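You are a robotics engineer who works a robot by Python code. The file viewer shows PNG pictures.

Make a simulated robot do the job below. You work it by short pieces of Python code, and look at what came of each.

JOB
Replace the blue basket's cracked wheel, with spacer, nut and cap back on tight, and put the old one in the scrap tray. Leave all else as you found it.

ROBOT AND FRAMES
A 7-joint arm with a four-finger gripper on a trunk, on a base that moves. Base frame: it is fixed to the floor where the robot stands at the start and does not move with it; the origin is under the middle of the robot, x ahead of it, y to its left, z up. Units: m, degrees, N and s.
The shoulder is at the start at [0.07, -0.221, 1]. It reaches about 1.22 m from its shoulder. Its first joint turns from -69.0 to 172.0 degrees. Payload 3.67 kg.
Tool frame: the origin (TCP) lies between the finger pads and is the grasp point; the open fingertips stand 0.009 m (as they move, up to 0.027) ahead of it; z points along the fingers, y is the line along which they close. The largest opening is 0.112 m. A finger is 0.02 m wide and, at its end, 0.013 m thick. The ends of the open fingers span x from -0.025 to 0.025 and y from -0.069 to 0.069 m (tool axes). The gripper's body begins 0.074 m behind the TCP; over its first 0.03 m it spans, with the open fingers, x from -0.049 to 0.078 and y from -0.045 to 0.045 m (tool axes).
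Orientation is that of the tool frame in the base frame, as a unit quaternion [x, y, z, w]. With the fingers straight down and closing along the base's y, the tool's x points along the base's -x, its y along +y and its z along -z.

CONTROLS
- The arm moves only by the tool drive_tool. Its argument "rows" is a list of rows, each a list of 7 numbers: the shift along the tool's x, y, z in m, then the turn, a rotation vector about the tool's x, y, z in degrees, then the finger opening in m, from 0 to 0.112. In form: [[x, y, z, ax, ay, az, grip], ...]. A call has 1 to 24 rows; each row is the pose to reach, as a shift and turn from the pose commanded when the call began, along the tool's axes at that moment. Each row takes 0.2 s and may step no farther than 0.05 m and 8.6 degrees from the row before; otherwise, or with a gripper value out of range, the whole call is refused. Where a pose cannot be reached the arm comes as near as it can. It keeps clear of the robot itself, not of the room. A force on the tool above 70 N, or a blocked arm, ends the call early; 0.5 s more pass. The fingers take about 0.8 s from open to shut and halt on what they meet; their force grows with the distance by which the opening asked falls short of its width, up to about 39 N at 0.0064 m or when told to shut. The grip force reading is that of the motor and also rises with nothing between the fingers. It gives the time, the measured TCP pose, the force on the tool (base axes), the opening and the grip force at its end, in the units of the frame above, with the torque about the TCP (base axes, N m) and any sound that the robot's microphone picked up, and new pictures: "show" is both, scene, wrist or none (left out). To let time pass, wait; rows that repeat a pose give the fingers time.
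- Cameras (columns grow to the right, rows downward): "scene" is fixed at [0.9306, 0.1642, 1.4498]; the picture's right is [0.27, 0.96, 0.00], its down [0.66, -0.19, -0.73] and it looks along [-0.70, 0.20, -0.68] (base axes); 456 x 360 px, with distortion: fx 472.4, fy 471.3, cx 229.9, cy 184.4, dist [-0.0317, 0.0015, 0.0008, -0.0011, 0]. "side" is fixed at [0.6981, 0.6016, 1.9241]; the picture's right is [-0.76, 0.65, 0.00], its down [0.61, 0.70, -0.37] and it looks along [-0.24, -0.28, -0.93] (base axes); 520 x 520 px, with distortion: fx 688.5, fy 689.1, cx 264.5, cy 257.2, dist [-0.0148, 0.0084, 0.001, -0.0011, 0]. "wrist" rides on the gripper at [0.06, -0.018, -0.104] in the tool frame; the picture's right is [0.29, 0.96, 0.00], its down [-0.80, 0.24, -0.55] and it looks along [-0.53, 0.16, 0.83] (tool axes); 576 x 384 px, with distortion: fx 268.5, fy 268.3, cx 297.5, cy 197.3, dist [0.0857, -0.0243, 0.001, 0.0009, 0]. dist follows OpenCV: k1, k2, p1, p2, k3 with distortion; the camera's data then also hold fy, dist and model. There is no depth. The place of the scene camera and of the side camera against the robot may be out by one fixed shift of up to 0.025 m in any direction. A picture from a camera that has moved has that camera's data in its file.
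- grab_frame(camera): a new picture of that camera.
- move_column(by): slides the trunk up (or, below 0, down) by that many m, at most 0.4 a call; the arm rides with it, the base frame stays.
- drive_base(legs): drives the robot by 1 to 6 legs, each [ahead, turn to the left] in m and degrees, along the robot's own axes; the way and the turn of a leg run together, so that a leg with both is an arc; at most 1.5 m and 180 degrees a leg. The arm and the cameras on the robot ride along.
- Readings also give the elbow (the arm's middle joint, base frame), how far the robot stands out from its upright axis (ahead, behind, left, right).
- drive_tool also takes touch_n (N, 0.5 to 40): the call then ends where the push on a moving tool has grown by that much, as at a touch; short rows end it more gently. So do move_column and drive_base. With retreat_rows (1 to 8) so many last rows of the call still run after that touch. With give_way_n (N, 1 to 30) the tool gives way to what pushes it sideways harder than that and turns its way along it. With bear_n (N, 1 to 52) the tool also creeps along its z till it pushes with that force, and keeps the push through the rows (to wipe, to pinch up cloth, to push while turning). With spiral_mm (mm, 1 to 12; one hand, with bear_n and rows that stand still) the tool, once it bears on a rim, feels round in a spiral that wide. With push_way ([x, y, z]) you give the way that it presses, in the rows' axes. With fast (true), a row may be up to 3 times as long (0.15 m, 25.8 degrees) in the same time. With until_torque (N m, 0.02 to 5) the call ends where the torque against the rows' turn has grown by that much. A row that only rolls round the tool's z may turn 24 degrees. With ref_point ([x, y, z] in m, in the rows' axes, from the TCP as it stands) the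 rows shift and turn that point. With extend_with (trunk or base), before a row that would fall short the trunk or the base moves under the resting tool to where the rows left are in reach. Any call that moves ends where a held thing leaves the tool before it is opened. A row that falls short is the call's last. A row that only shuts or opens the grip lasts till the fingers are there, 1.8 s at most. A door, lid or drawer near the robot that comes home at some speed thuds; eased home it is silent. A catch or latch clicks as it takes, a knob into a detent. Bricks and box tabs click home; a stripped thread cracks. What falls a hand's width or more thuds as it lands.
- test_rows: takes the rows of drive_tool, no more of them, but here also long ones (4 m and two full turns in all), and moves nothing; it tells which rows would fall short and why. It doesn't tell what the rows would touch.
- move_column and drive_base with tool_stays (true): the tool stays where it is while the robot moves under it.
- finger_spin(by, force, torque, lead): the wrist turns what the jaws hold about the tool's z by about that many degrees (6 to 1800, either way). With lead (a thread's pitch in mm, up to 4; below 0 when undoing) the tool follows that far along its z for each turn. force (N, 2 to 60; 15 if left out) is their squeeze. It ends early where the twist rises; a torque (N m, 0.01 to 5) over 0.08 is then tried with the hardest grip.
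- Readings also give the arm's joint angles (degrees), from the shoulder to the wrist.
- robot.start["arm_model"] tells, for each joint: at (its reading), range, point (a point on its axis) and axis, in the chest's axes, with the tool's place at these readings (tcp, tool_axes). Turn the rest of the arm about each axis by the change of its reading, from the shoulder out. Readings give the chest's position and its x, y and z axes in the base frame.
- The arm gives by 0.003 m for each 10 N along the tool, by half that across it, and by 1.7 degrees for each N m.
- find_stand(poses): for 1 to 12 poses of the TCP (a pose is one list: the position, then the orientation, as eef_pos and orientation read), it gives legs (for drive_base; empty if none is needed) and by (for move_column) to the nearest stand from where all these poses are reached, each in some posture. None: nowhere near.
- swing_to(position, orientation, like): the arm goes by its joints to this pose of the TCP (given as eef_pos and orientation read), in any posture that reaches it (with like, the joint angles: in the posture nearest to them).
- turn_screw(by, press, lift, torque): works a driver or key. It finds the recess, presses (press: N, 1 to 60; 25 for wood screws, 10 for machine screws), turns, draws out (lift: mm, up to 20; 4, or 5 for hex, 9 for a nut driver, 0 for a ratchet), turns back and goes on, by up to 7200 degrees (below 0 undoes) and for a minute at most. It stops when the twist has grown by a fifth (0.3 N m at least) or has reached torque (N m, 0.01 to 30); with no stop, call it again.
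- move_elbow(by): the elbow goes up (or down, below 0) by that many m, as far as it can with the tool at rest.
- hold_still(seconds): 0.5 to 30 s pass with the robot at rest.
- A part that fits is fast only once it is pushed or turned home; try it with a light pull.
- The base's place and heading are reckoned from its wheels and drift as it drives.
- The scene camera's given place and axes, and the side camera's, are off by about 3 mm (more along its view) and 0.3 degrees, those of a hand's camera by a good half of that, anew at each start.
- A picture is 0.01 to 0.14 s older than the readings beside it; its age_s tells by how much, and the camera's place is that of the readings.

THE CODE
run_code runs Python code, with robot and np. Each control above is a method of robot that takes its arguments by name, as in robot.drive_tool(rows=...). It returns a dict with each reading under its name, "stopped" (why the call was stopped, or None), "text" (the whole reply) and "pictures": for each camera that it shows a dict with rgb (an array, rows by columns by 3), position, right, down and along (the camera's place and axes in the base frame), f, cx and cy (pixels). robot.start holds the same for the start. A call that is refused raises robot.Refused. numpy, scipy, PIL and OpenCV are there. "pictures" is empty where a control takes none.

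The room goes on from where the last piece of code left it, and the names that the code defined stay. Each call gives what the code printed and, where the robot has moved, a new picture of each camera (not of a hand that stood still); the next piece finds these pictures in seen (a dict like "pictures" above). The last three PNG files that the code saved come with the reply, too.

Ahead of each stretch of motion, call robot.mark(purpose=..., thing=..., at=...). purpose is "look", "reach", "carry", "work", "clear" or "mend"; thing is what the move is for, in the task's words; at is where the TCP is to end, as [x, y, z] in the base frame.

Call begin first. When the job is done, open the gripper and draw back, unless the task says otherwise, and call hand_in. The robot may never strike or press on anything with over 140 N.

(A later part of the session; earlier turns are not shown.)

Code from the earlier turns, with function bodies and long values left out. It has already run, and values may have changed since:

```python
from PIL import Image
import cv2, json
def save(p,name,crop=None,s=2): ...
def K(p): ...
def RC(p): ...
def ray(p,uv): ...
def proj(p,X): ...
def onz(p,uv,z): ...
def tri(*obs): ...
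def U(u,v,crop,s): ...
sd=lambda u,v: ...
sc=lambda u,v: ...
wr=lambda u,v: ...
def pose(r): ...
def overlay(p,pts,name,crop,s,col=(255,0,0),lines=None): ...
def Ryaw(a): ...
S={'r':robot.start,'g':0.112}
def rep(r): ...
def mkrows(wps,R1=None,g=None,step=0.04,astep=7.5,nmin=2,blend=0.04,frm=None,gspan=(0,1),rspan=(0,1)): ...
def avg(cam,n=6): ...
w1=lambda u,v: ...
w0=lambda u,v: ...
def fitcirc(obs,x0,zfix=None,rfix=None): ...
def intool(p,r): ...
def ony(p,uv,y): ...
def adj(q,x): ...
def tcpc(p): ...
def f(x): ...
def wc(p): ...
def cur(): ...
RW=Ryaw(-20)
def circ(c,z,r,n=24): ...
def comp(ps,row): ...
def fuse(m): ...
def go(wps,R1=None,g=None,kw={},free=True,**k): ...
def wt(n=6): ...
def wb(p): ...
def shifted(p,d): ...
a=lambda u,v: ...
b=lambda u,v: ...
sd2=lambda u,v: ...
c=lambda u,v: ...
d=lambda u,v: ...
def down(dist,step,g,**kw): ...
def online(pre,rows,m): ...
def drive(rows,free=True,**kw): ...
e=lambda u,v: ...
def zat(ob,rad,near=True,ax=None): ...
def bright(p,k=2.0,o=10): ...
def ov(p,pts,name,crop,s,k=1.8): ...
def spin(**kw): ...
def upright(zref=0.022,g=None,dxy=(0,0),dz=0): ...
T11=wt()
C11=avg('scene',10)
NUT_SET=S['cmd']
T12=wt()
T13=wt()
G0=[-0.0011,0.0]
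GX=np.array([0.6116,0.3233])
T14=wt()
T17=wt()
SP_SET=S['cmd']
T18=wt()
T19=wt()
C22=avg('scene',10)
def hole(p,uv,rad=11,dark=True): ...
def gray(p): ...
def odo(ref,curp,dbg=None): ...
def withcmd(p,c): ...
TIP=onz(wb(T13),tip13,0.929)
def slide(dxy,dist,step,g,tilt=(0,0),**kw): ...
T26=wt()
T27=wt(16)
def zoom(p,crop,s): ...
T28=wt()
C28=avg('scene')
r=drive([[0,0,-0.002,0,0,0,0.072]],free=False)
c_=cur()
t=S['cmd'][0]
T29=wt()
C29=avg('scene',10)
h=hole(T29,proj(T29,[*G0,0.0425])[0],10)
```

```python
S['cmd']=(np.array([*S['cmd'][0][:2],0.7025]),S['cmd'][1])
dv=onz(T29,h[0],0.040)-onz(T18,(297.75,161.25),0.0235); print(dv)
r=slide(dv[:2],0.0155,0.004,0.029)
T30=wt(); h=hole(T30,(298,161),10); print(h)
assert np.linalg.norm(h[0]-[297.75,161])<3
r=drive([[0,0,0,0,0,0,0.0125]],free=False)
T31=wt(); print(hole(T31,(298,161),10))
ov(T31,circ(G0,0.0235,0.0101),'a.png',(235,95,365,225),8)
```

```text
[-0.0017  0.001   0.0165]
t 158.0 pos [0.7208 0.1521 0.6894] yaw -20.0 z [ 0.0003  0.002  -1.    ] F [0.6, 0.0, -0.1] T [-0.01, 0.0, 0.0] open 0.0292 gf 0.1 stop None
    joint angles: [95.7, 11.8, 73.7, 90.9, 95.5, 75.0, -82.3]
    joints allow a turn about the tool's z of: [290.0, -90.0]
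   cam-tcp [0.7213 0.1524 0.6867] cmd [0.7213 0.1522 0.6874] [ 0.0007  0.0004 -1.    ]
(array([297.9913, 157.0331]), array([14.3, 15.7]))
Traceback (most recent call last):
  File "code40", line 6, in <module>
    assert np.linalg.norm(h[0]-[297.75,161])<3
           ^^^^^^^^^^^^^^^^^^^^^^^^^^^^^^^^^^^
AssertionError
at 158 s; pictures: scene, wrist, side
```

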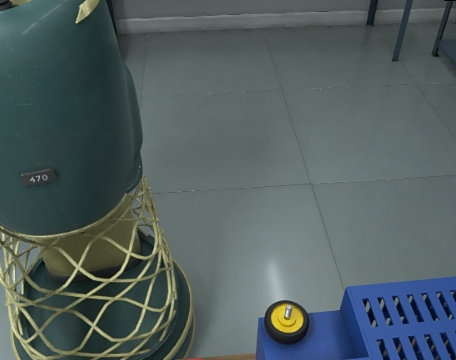

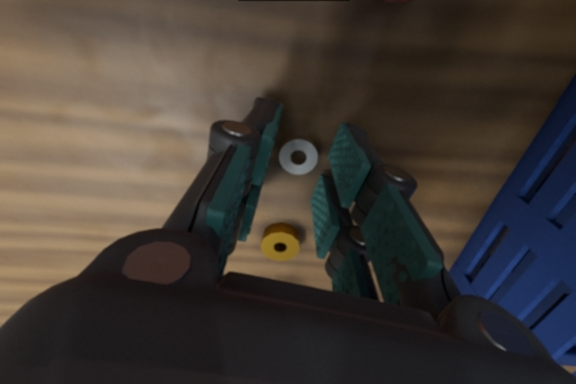

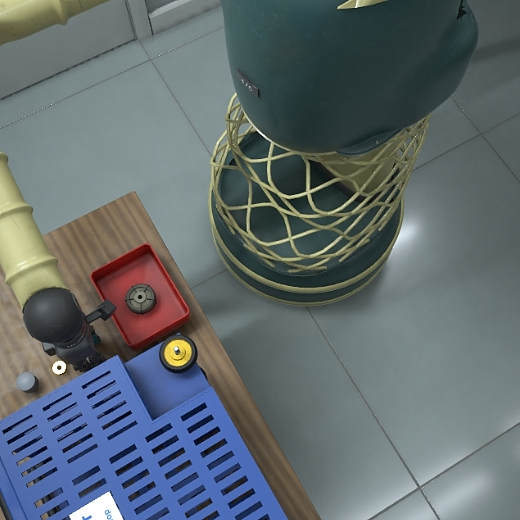

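```python
r=drive([[0.0014,-0.0003,0.0006,0,0,0,0.024],[0.0014,-0.0003,0.0006,0,0,0,0.0125]],free=False)
T31=wt(); print(hole(T31,(298,161),10))
ov(T31,circ(G0,0.0235,0.0101),'a.png',(235,95,365,225),8)
```

```text
t 158.8 pos [0.7192 0.1521 0.6889] yaw -20.0 z [ 0.0003  0.002  -1.    ] F [0.0, 0.1, 0.3] T [0.05, 0.04, 0.01] open 0.0164 gf 14.9 stop None
    joint angles: [95.7, 11.8, 73.7, 91.0, 95.5, 74.9, -82.3]
    joints allow a turn about the tool's z of: [290.0, -90.0]
   cam-tcp [0.7198 0.1536 0.6883] cmd [0.7198 0.1524 0.6868] [ 0.0007  0.0004 -1.    ]
(array([297.5985, 160.9652]), array([14.1, 15.4]))
at 159 s; pictures: scene, wrist, side, a.png
```

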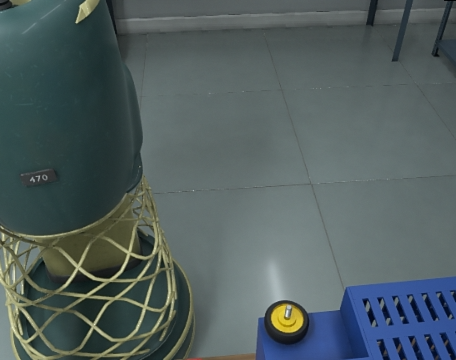

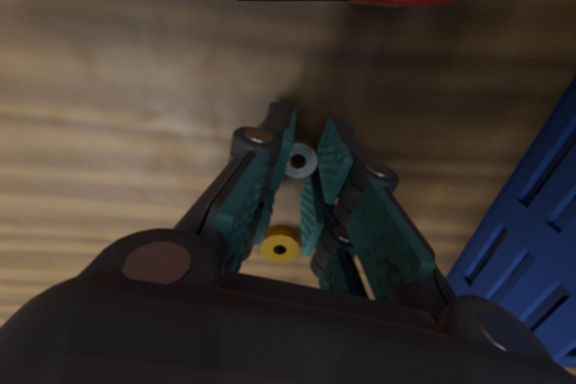

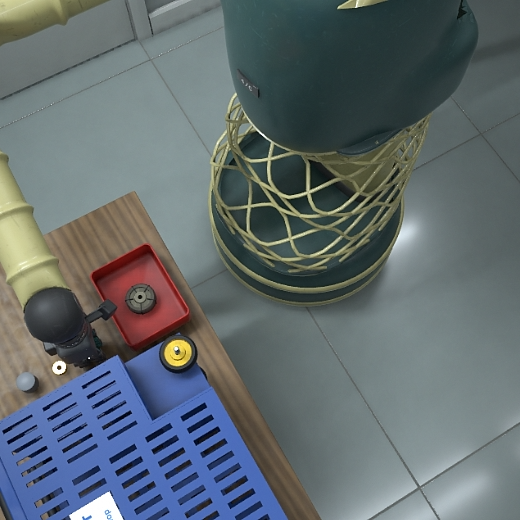

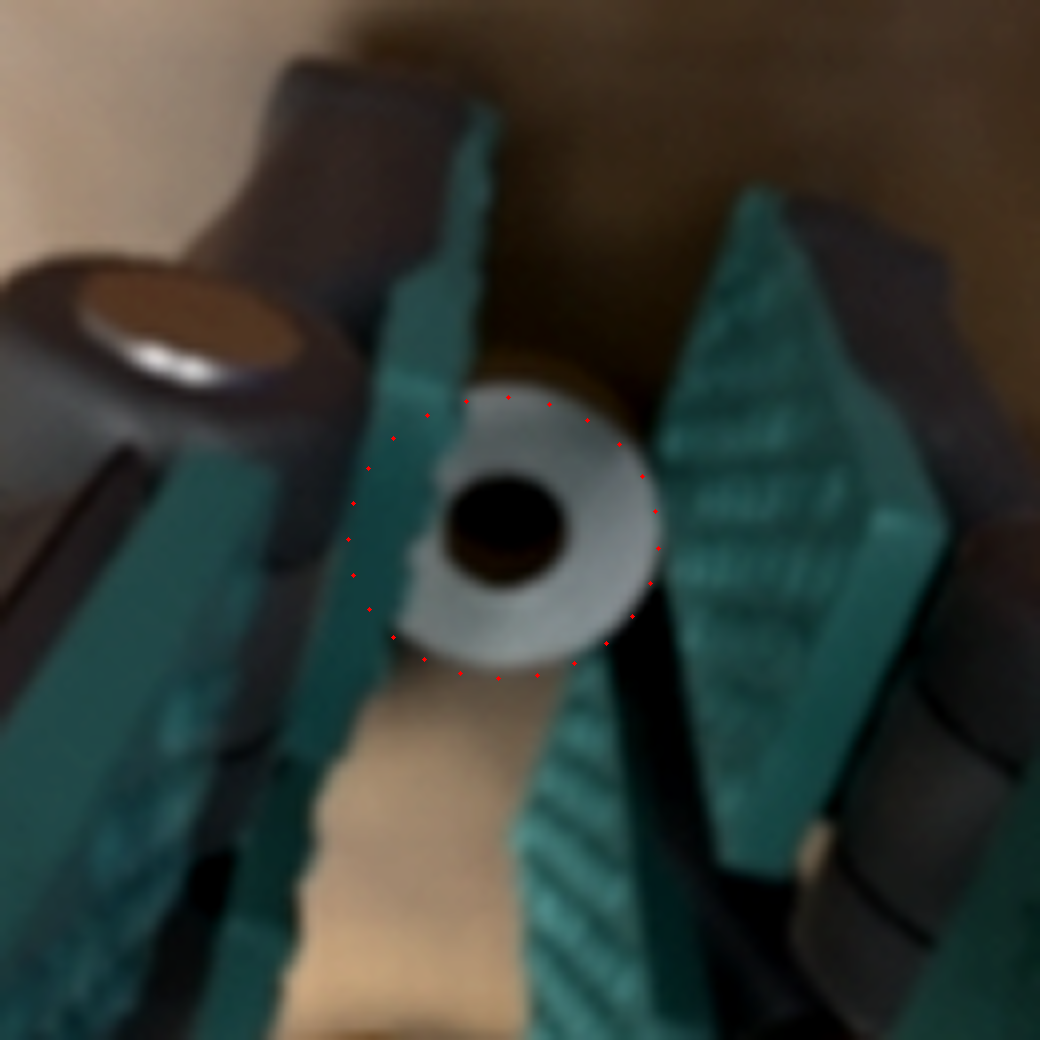

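```python
robot.mark(purpose='carry',thing='spacer',at=[*GX,0.936])
t=S['cmd'][0]
go([[t[0],t[1],1.02],[*GX,1.02],[0.6114,0.3232,0.966]],RW,0.0125,blend=0.09,step=0.045)
T32=wt();C32=avg('scene'); h=hole(T32,(298,161),10); print(h,onz(T32,h[0],0.0245))
t,R=odo(T13,T32); print('tip in tool',R.inv().apply(TIP-t),'z axis',R.apply([0,0,1]))
ov(T32,circ(G0,0.0245,0.0101),'a.png',(235,75,365,205),8);save(C32,'b.png',(240,250,350,360),9)
def shiftpx(p0,p1,crop):
    f_=lambda p:p['rgb'][crop[1]:crop[3],crop[0]:crop[2]].astype(np.float32).mean(2)
    return cv2.findTransformECC(f_(p0),f_(p1),np.eye(2,3,dtype=np.float32),cv2.MOTION_TRANSLATION)[1][:,2]
print('basket shift px',shiftpx(C22,C29,(335,275,450,358)),shiftpx(C11,C22,(335,275,450,358)))
```

```text
t 162.3 pos [0.6121 0.3241 0.9683] yaw -20.0 z [ 0.0003  0.002  -1.    ] F [-0.5, -0.8, -0.2] T [0.0, -0.01, -0.02] open 0.0157 gf 15.0 stop None
    joint angles: [112.7, -3.6, 87.2, 83.8, 112.9, 88.4, -73.4]
    joints allow a turn about the tool's z of: [230.0, -100.0]
   cam-tcp [0.6118 0.3251 0.9659] cmd [0.6115 0.3235 0.9663] [ 0.0002  0.0002 -1.    ]
(array([298.8765, 160.2928]), array([15. , 17.2])) [-0.0001  0.0005  0.0245]
  odo n 33 med res px 0.2345547931235359 dt [ 0.0004  0.0013 -0.0011] dr [-0.01   -0.1077 -0.1131]
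tip in tool [-0.0017 -0.0014  0.0362] z axis [ 0.0021  0.     -1.    ]
basket shift px [-0.0459  0.0326] [-0.0075  0.0184]
at 162 s; pictures: scene, wrist, side, a.png, b.png
```

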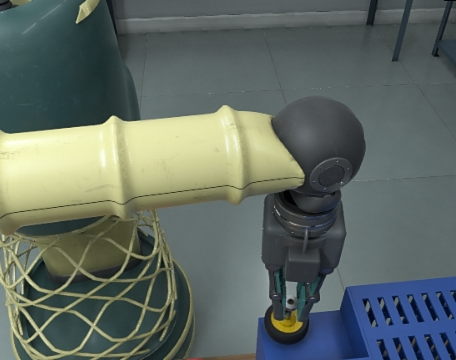

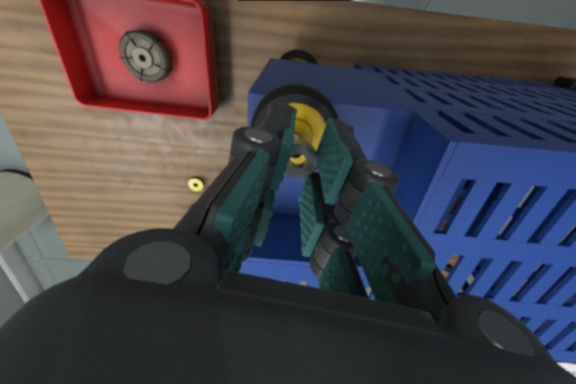

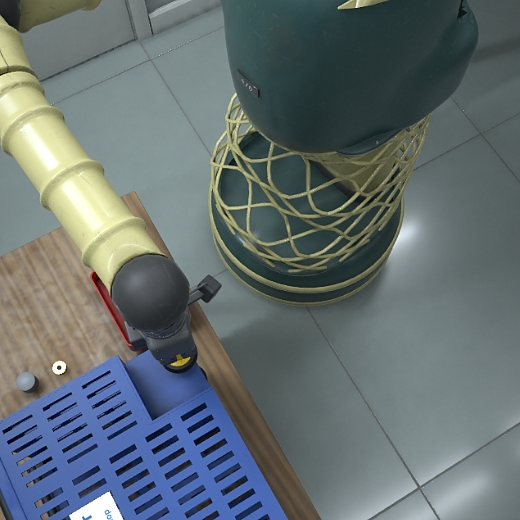

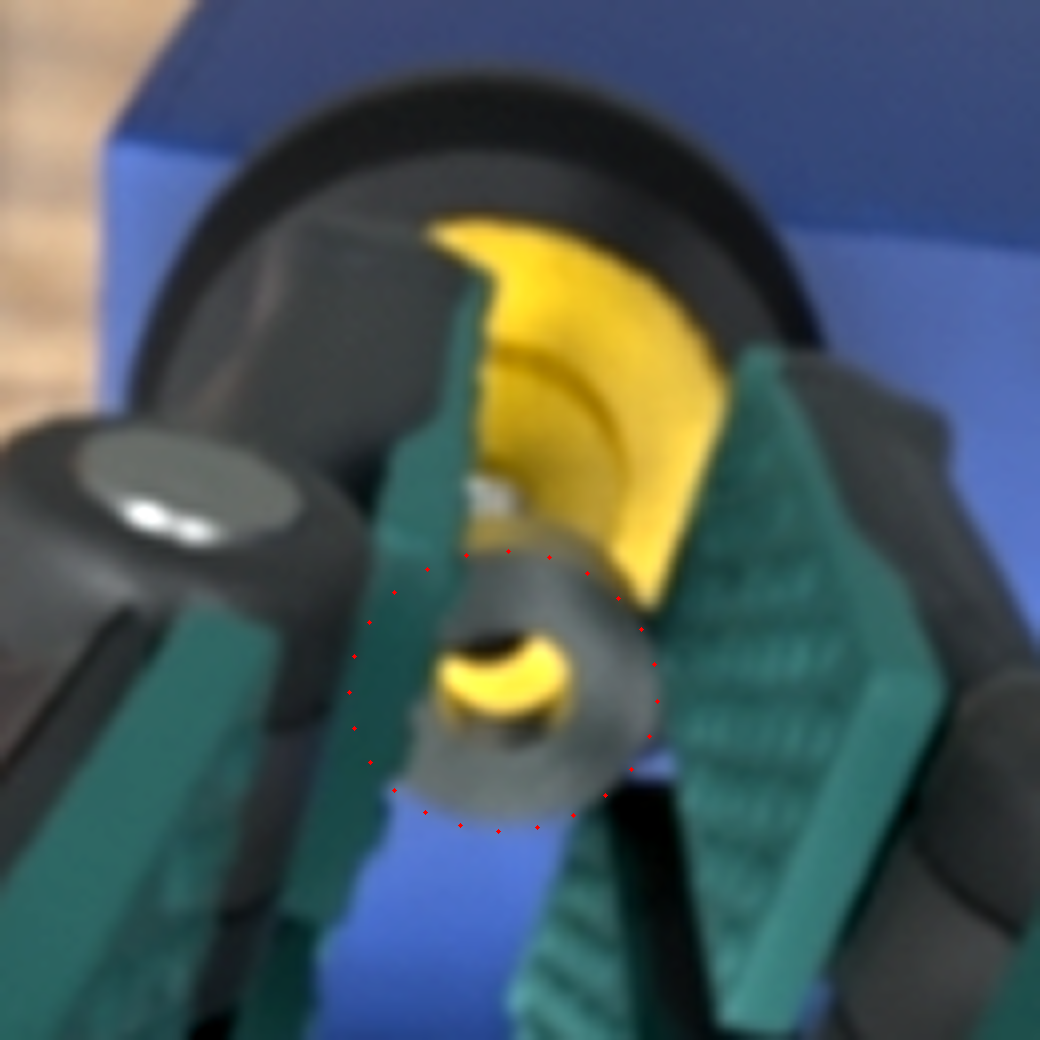

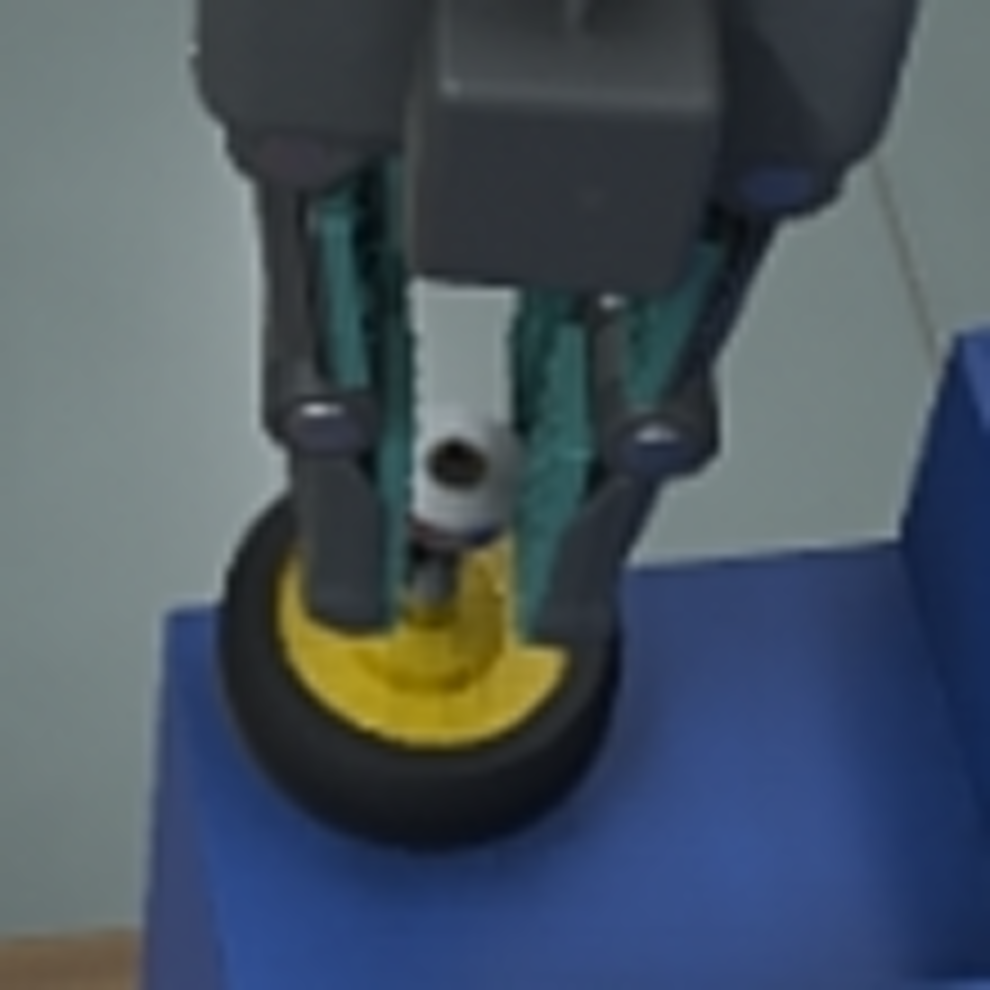

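```python
r=slide((-0.0008,-0.0015),0.003,0.0015,0.0125)
T33=wt(); t,R=odo(T13,T33); tp=R.inv().apply(TIP-t); print('tip in tool',tp)
dv=tp[:2]-[-0.0009,0.0001]
assert np.linalg.norm(dv)<0.001
r=slide(dv*0.6,0.032,0.002,0.0125,touch_n=4)
T34=wt();C34=avg('scene')
ov(T34,circ(G0,0.0245,0.0101),'a.png',(235,95,365,225),8);save(C34,'b.png',(240,250,350,360),9)
```

```text
t 163.1 pos [0.6114 0.3216 0.9652] yaw -20.0 z [ 0.0003  0.002  -1.    ] F [-0.9, 0.1, -0.3] T [-0.01, 0.0, -0.02] open 0.0157 gf 15.0 stop None
    joint angles: [112.6, -3.3, 87.0, 84.1, 112.8, 88.3, -73.4]
    joints allow a turn about the tool's z of: [230.0, -100.0]
   cam-tcp [0.6117 0.3225 0.9639] cmd [0.6117 0.3219 0.9635] [ 0.0004  0.0003 -1.    ]
  odo n 43 med res px 0.29389612080740335 dt [ 0.0006  0.0003 -0.0001] dr [ 0.0329 -0.1234 -0.1148]
tip in tool [-0.0004  0.0009  0.0345]
t 166.1 pos [0.6108 0.3243 0.9455] yaw -20.0 z [-0.0016  0.0023 -1.    ] F [-1.2, 0.1, 1.5] T [0.02, 0.03, -0.04] open 0.0157 gf 15.1 stop stopped in row 13: the force on the tool changed by as much as was asked; the commanded pose now lies on the row's line, as far along as the tool got
    joint angles: [111.5, -3.3, 86.1, 85.0, 111.8, 87.0, -72.9]
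    joints allow a turn about the tool's z of: [240.0, -100.0]
    stopped in row 13: the force on the tool changed by as much as was asked; the commanded pose now lies on the row's line, as far along as the tool got
   cam-tcp [0.6128 0.325  0.9433] cmd [0.6116 0.3225 0.9444] [ 0.0004  0.0003 -1.    ]
at 166 s; pictures: scene, wrist, side, a.png, b.png
```

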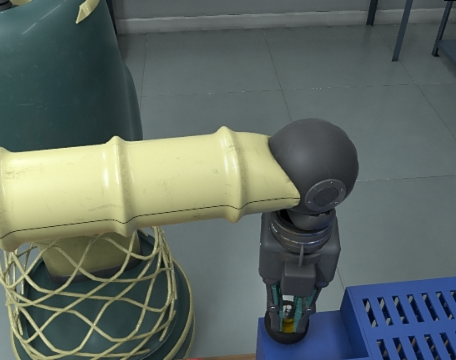

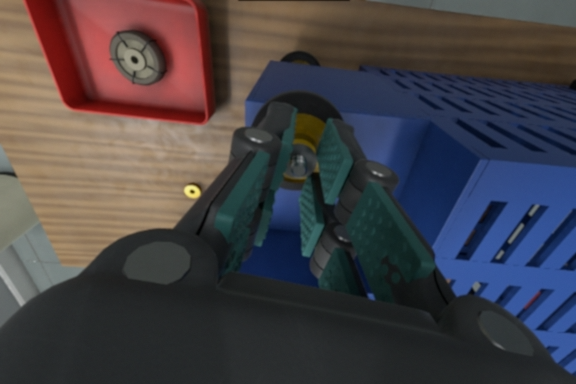

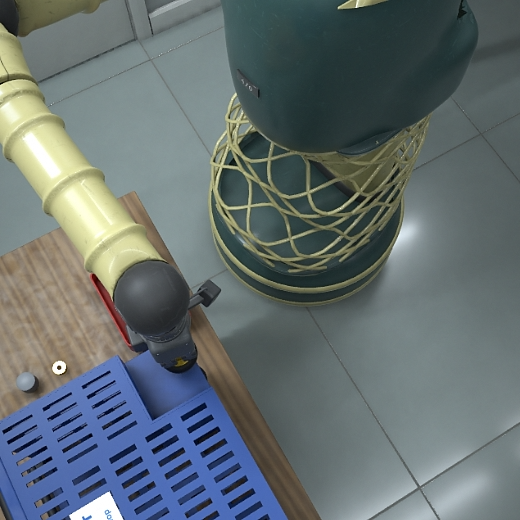

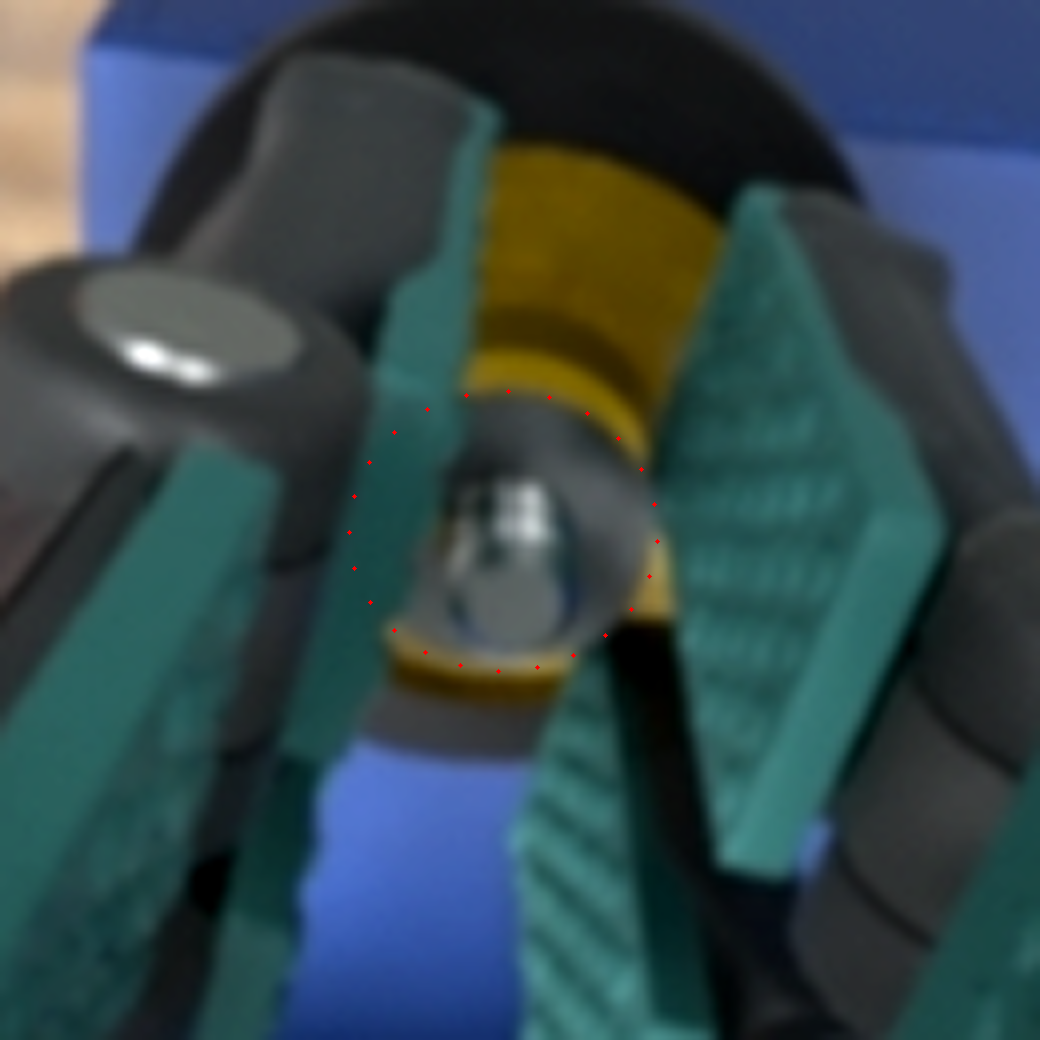

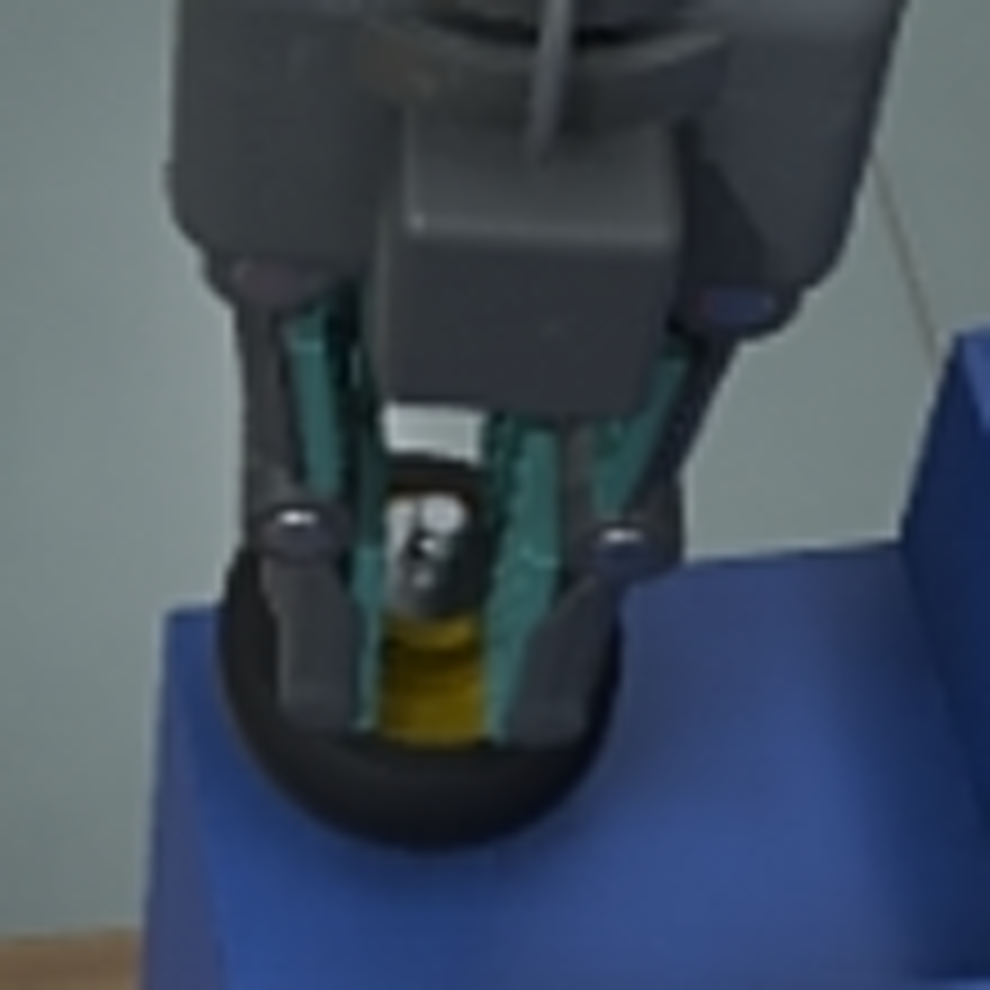

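```python
robot.mark(purpose='work',thing='spacer',at=[*GX,0.936])
rows=[[0.00012,0.0004,0,0,0,-2,0.0125]]+[[0.00012,0.0004,0.0012*i,0,0,-2-1.0*i,0.0125] for i in range(1,11)]
r=drive(rows,touch_n=5)
T35=wt();C35=avg('scene')
ov(T35,circ(G0,0.0245,0.0101),'a.png',(235,95,365,225),8);save(C35,'b.png',(240,250,350,360),9)
```

```text
t 167.5 pos [0.611  0.3244 0.9454] yaw -16.2 z [ 0.  0. -1.] F [-0.6, 0.3, 1.0] T [0.03, 0.01, -0.03] open 0.0157 gf 15.7 stop stopped in row 4: the force on the tool changed by as much as was asked; the commanded pose now lies on the row's line, as far along as the tool got
    joint angles: [111.1, -3.2, 86.5, 85.0, 111.5, 87.3, -76.6]
    joints allow a turn about the tool's z of: [240.0, -90.0]
    stopped in row 4: the force on the tool changed by as much as was asked; the commanded pose now lies on the row's line, as far along as the tool got
   cam-tcp [0.6115 0.3228 0.9423] cmd [0.6116 0.3229 0.9431] [ 0.0004  0.0003 -1.    ]
at 168 s; pictures: scene, wrist, side, a.png, b.png
```

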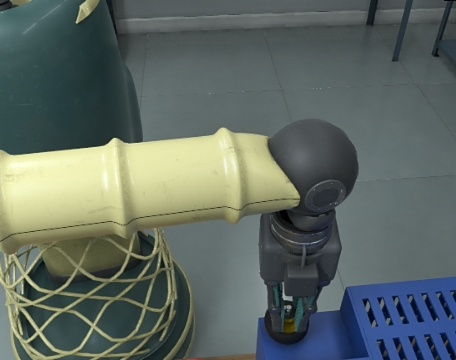

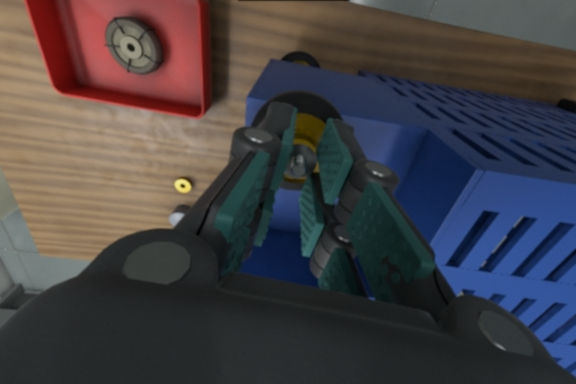

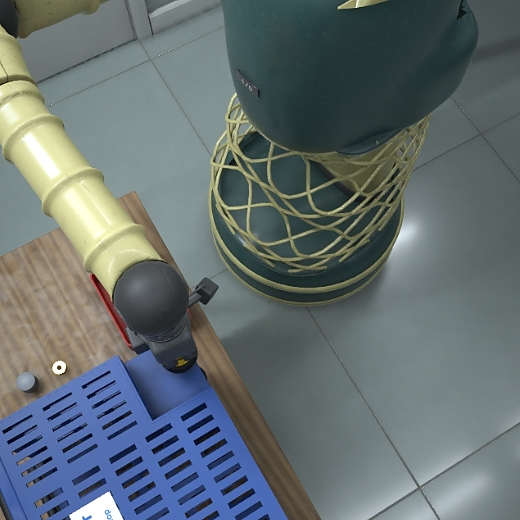

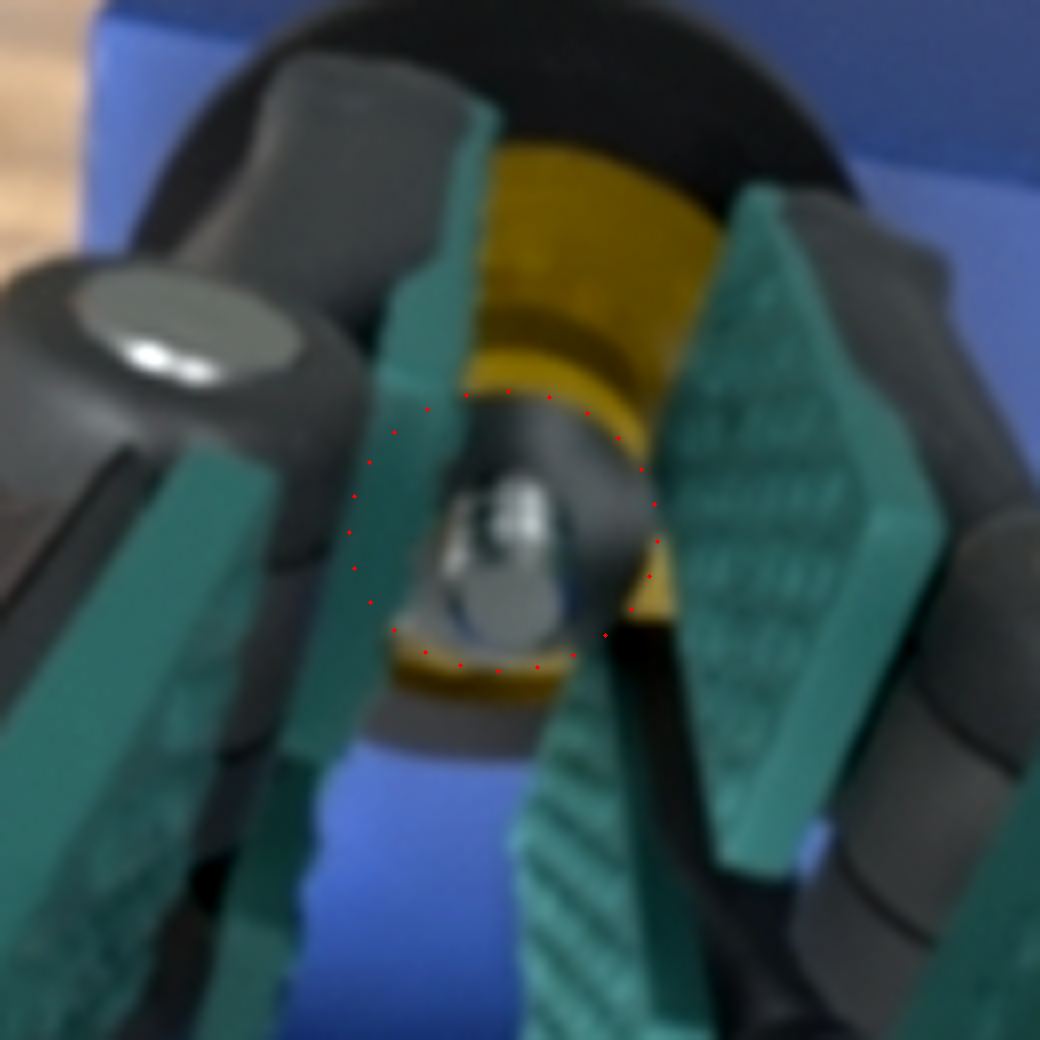

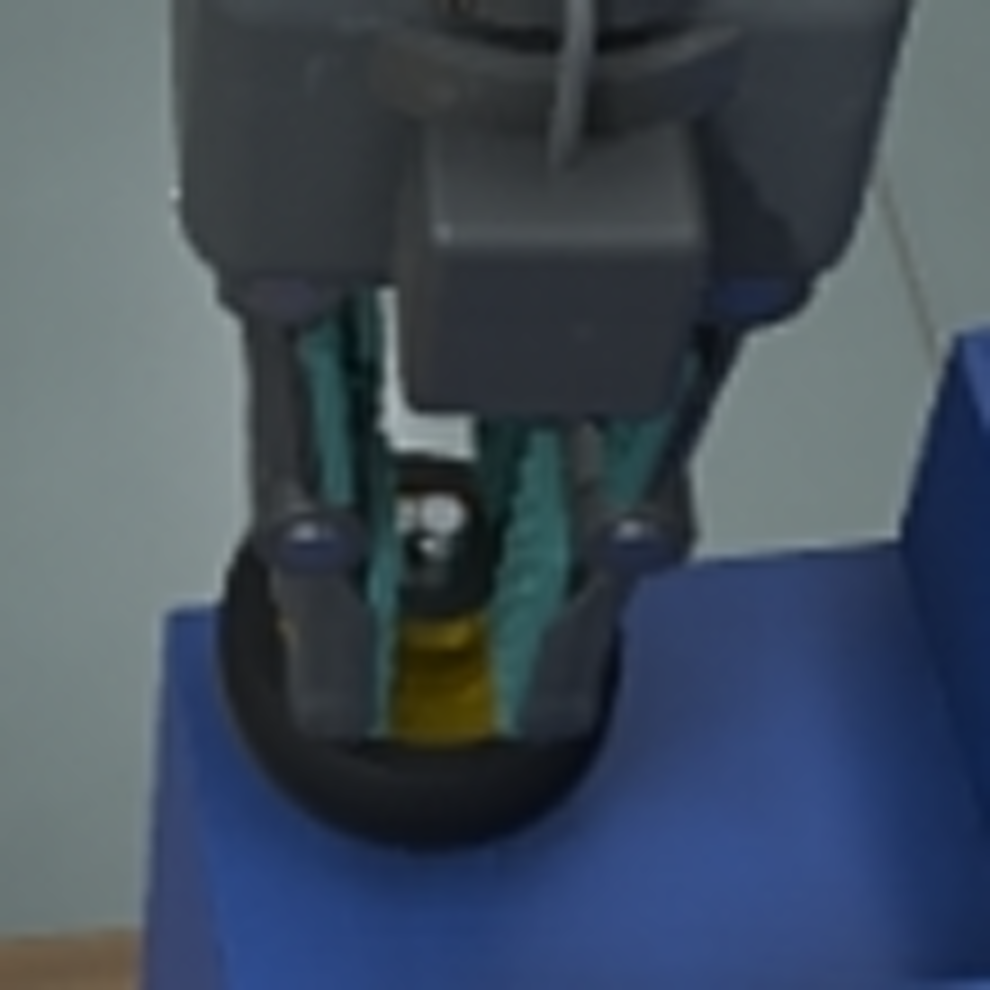

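```python
r=drive([[0,0,0,0,0,0,0.0125]]*2,bear_n=7,spiral_mm=1.5)
T36=wt();C36=avg('scene')
ov(T36,circ(G0,0.0245,0.0101),'a.png',(235,95,365,225),8);save(C36,'b.png',(240,250,350,360),9)
```

```text
t 169.9 pos [0.6105 0.3238 0.9376] yaw -16.0 z [-0.002   0.0003 -1.    ] F [1.2, 0.4, 0.7] T [-0.03, 0.01, 0.01] open 0.0157 gf 14.6 stop stopped in row 2: it sank and bears again, or is held from two sides; the commanded pose is now the measured one
    mean force: [-0.28, 0.61, 4.23]
    joint angles: [110.8, -3.3, 86.3, 85.2, 111.2, 87.1, -76.8]
    joints allow a turn about the tool's z of: [240.0, -90.0]
    the tool went since the first touch: [-0.0003, 0.0001, -0.006]
    stopped in row 2: it sank and bears again, or is held from two sides; the commanded pose is now the measured one
   cam-tcp [0.6111 0.3226 0.9365] cmd [0.6108 0.3232 0.9371] [-0.0031  0.001  -1.    ]
at 170 s; pictures: scene, wrist, side, a.png, b.png
```

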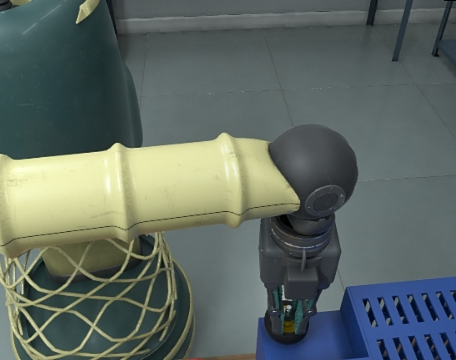

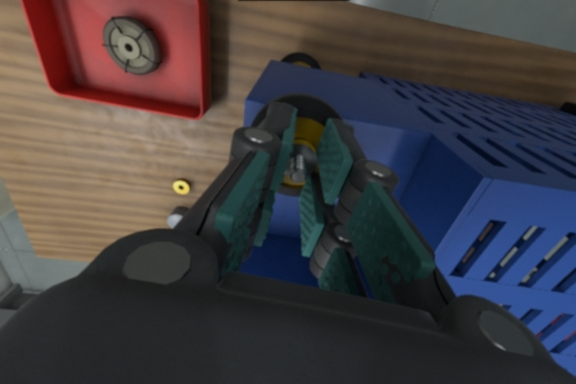

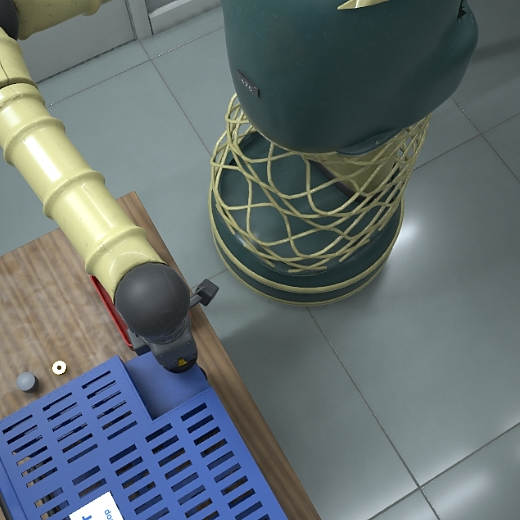

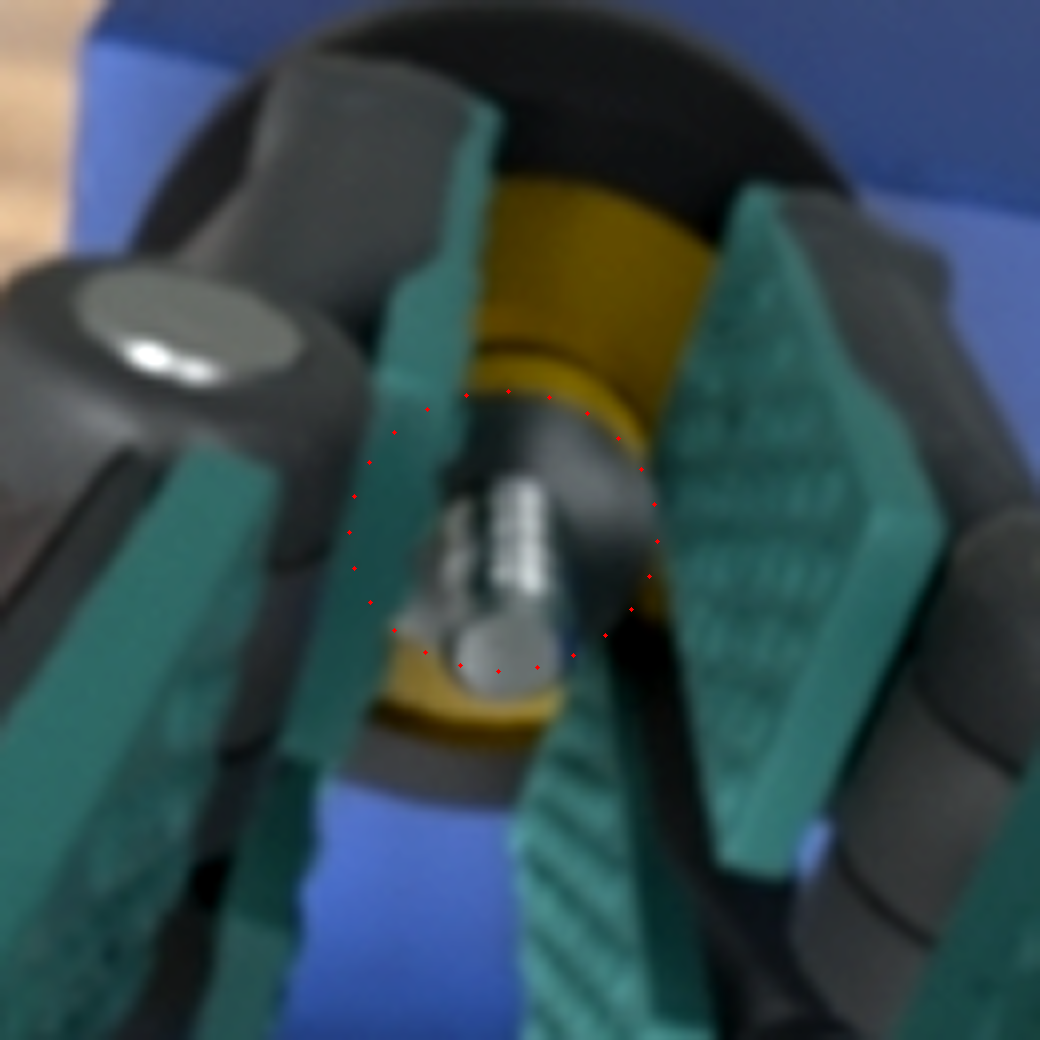

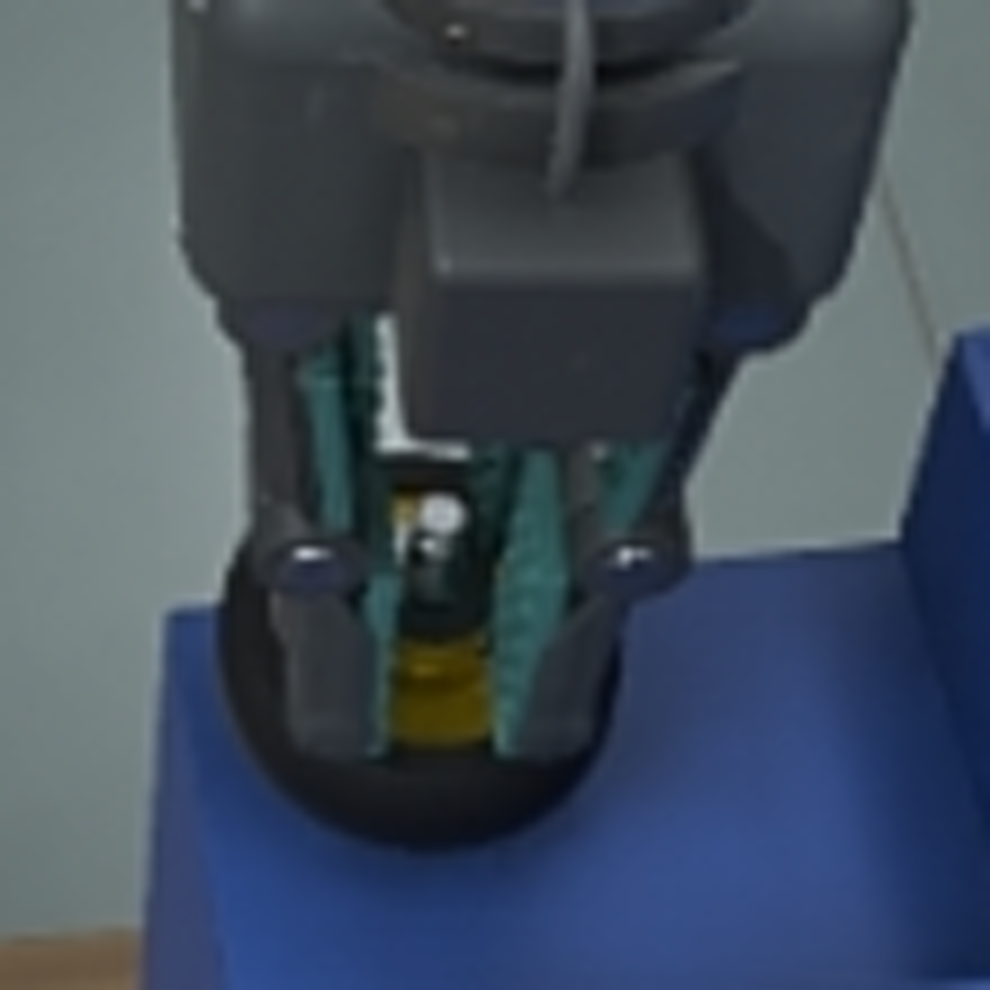

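```python
robot.mark(purpose='clear',thing='spacer',at=[*GX,0.98])
r=drive([[0,0,0,0,0,0,0.030]])
robot.mark(purpose='reach',thing='nut',at=list(NUT_SET[0]))
t=S['cmd'][0]
go([[t[0],t[1],1.025],[*NUT_SET[0][:2],1.025],[*NUT_SET[0][:2],0.697]],RW,0.036,blend=0.11,step=0.045,gspan=(0.3,0.35))
T37=wt();C37=avg('scene',10)
ov(T37,circ(G0,0.0195+0.0104,0.0126),'a.png',(235,85,365,215),8); save(C37,'b.png',(255,280,330,355),13)
h=hole(T37,proj(T37,[*G0,0.03])[0],11); print(h,onz(T37,h[0],0.0299))
HN=hole(T12,(297.5,166),11); print('ref',HN,onz(T12,HN[0],0.0195),hole(T11,(297.5,166),11))
```

```text
t 170.5 pos [0.6107 0.3238 0.9373] yaw -16.0 z [-0.002   0.0003 -1.    ] F [-0.5, 0.3, -0.1] T [0.0, 0.02, 0.0] open 0.0301 gf 0.0 stop None
    mean force: [0.13, -0.08, 0.26]
    joint angles: [110.8, -3.3, 86.2, 85.2, 111.2, 87.0, -76.8]
    joints allow a turn about the tool's z of: [240.0, -90.0]
   cam-tcp [0.6113 0.3225 0.9363] cmd [0.6109 0.3232 0.9369] [-0.0029  0.0008 -1.    ]
t 174.1 pos [0.7814 0.1379 0.6995] yaw -19.8 z [ 0.0023  0.0016 -1.    ] F [0.4, 0.8, 0.2] T [0.01, 0.0, 0.02] open 0.0364 gf 0.0 stop None
    joint angles: [94.7, 11.4, 75.2, 82.8, 96.3, 76.8, -90.1]
    joints allow a turn about the tool's z of: [290.0, -80.0]
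   cam-tcp [0.7815 0.1387 0.6976] cmd [0.7801 0.1381 0.6975] [ 0.0013  0.0004 -1.    ]
(array([295.784 , 151.5703]), array([13.7, 14.8])) [ 0.0018 -0.0018  0.0299]
ref (array([297.3712, 166.0441]), array([14.2, 15.8])) [-0.0011 -0.      0.0195] (array([297.5012, 165.7041]), array([15. , 15.9]))
at 174 s; pictures: scene, wrist, side, a.png, b.png
```

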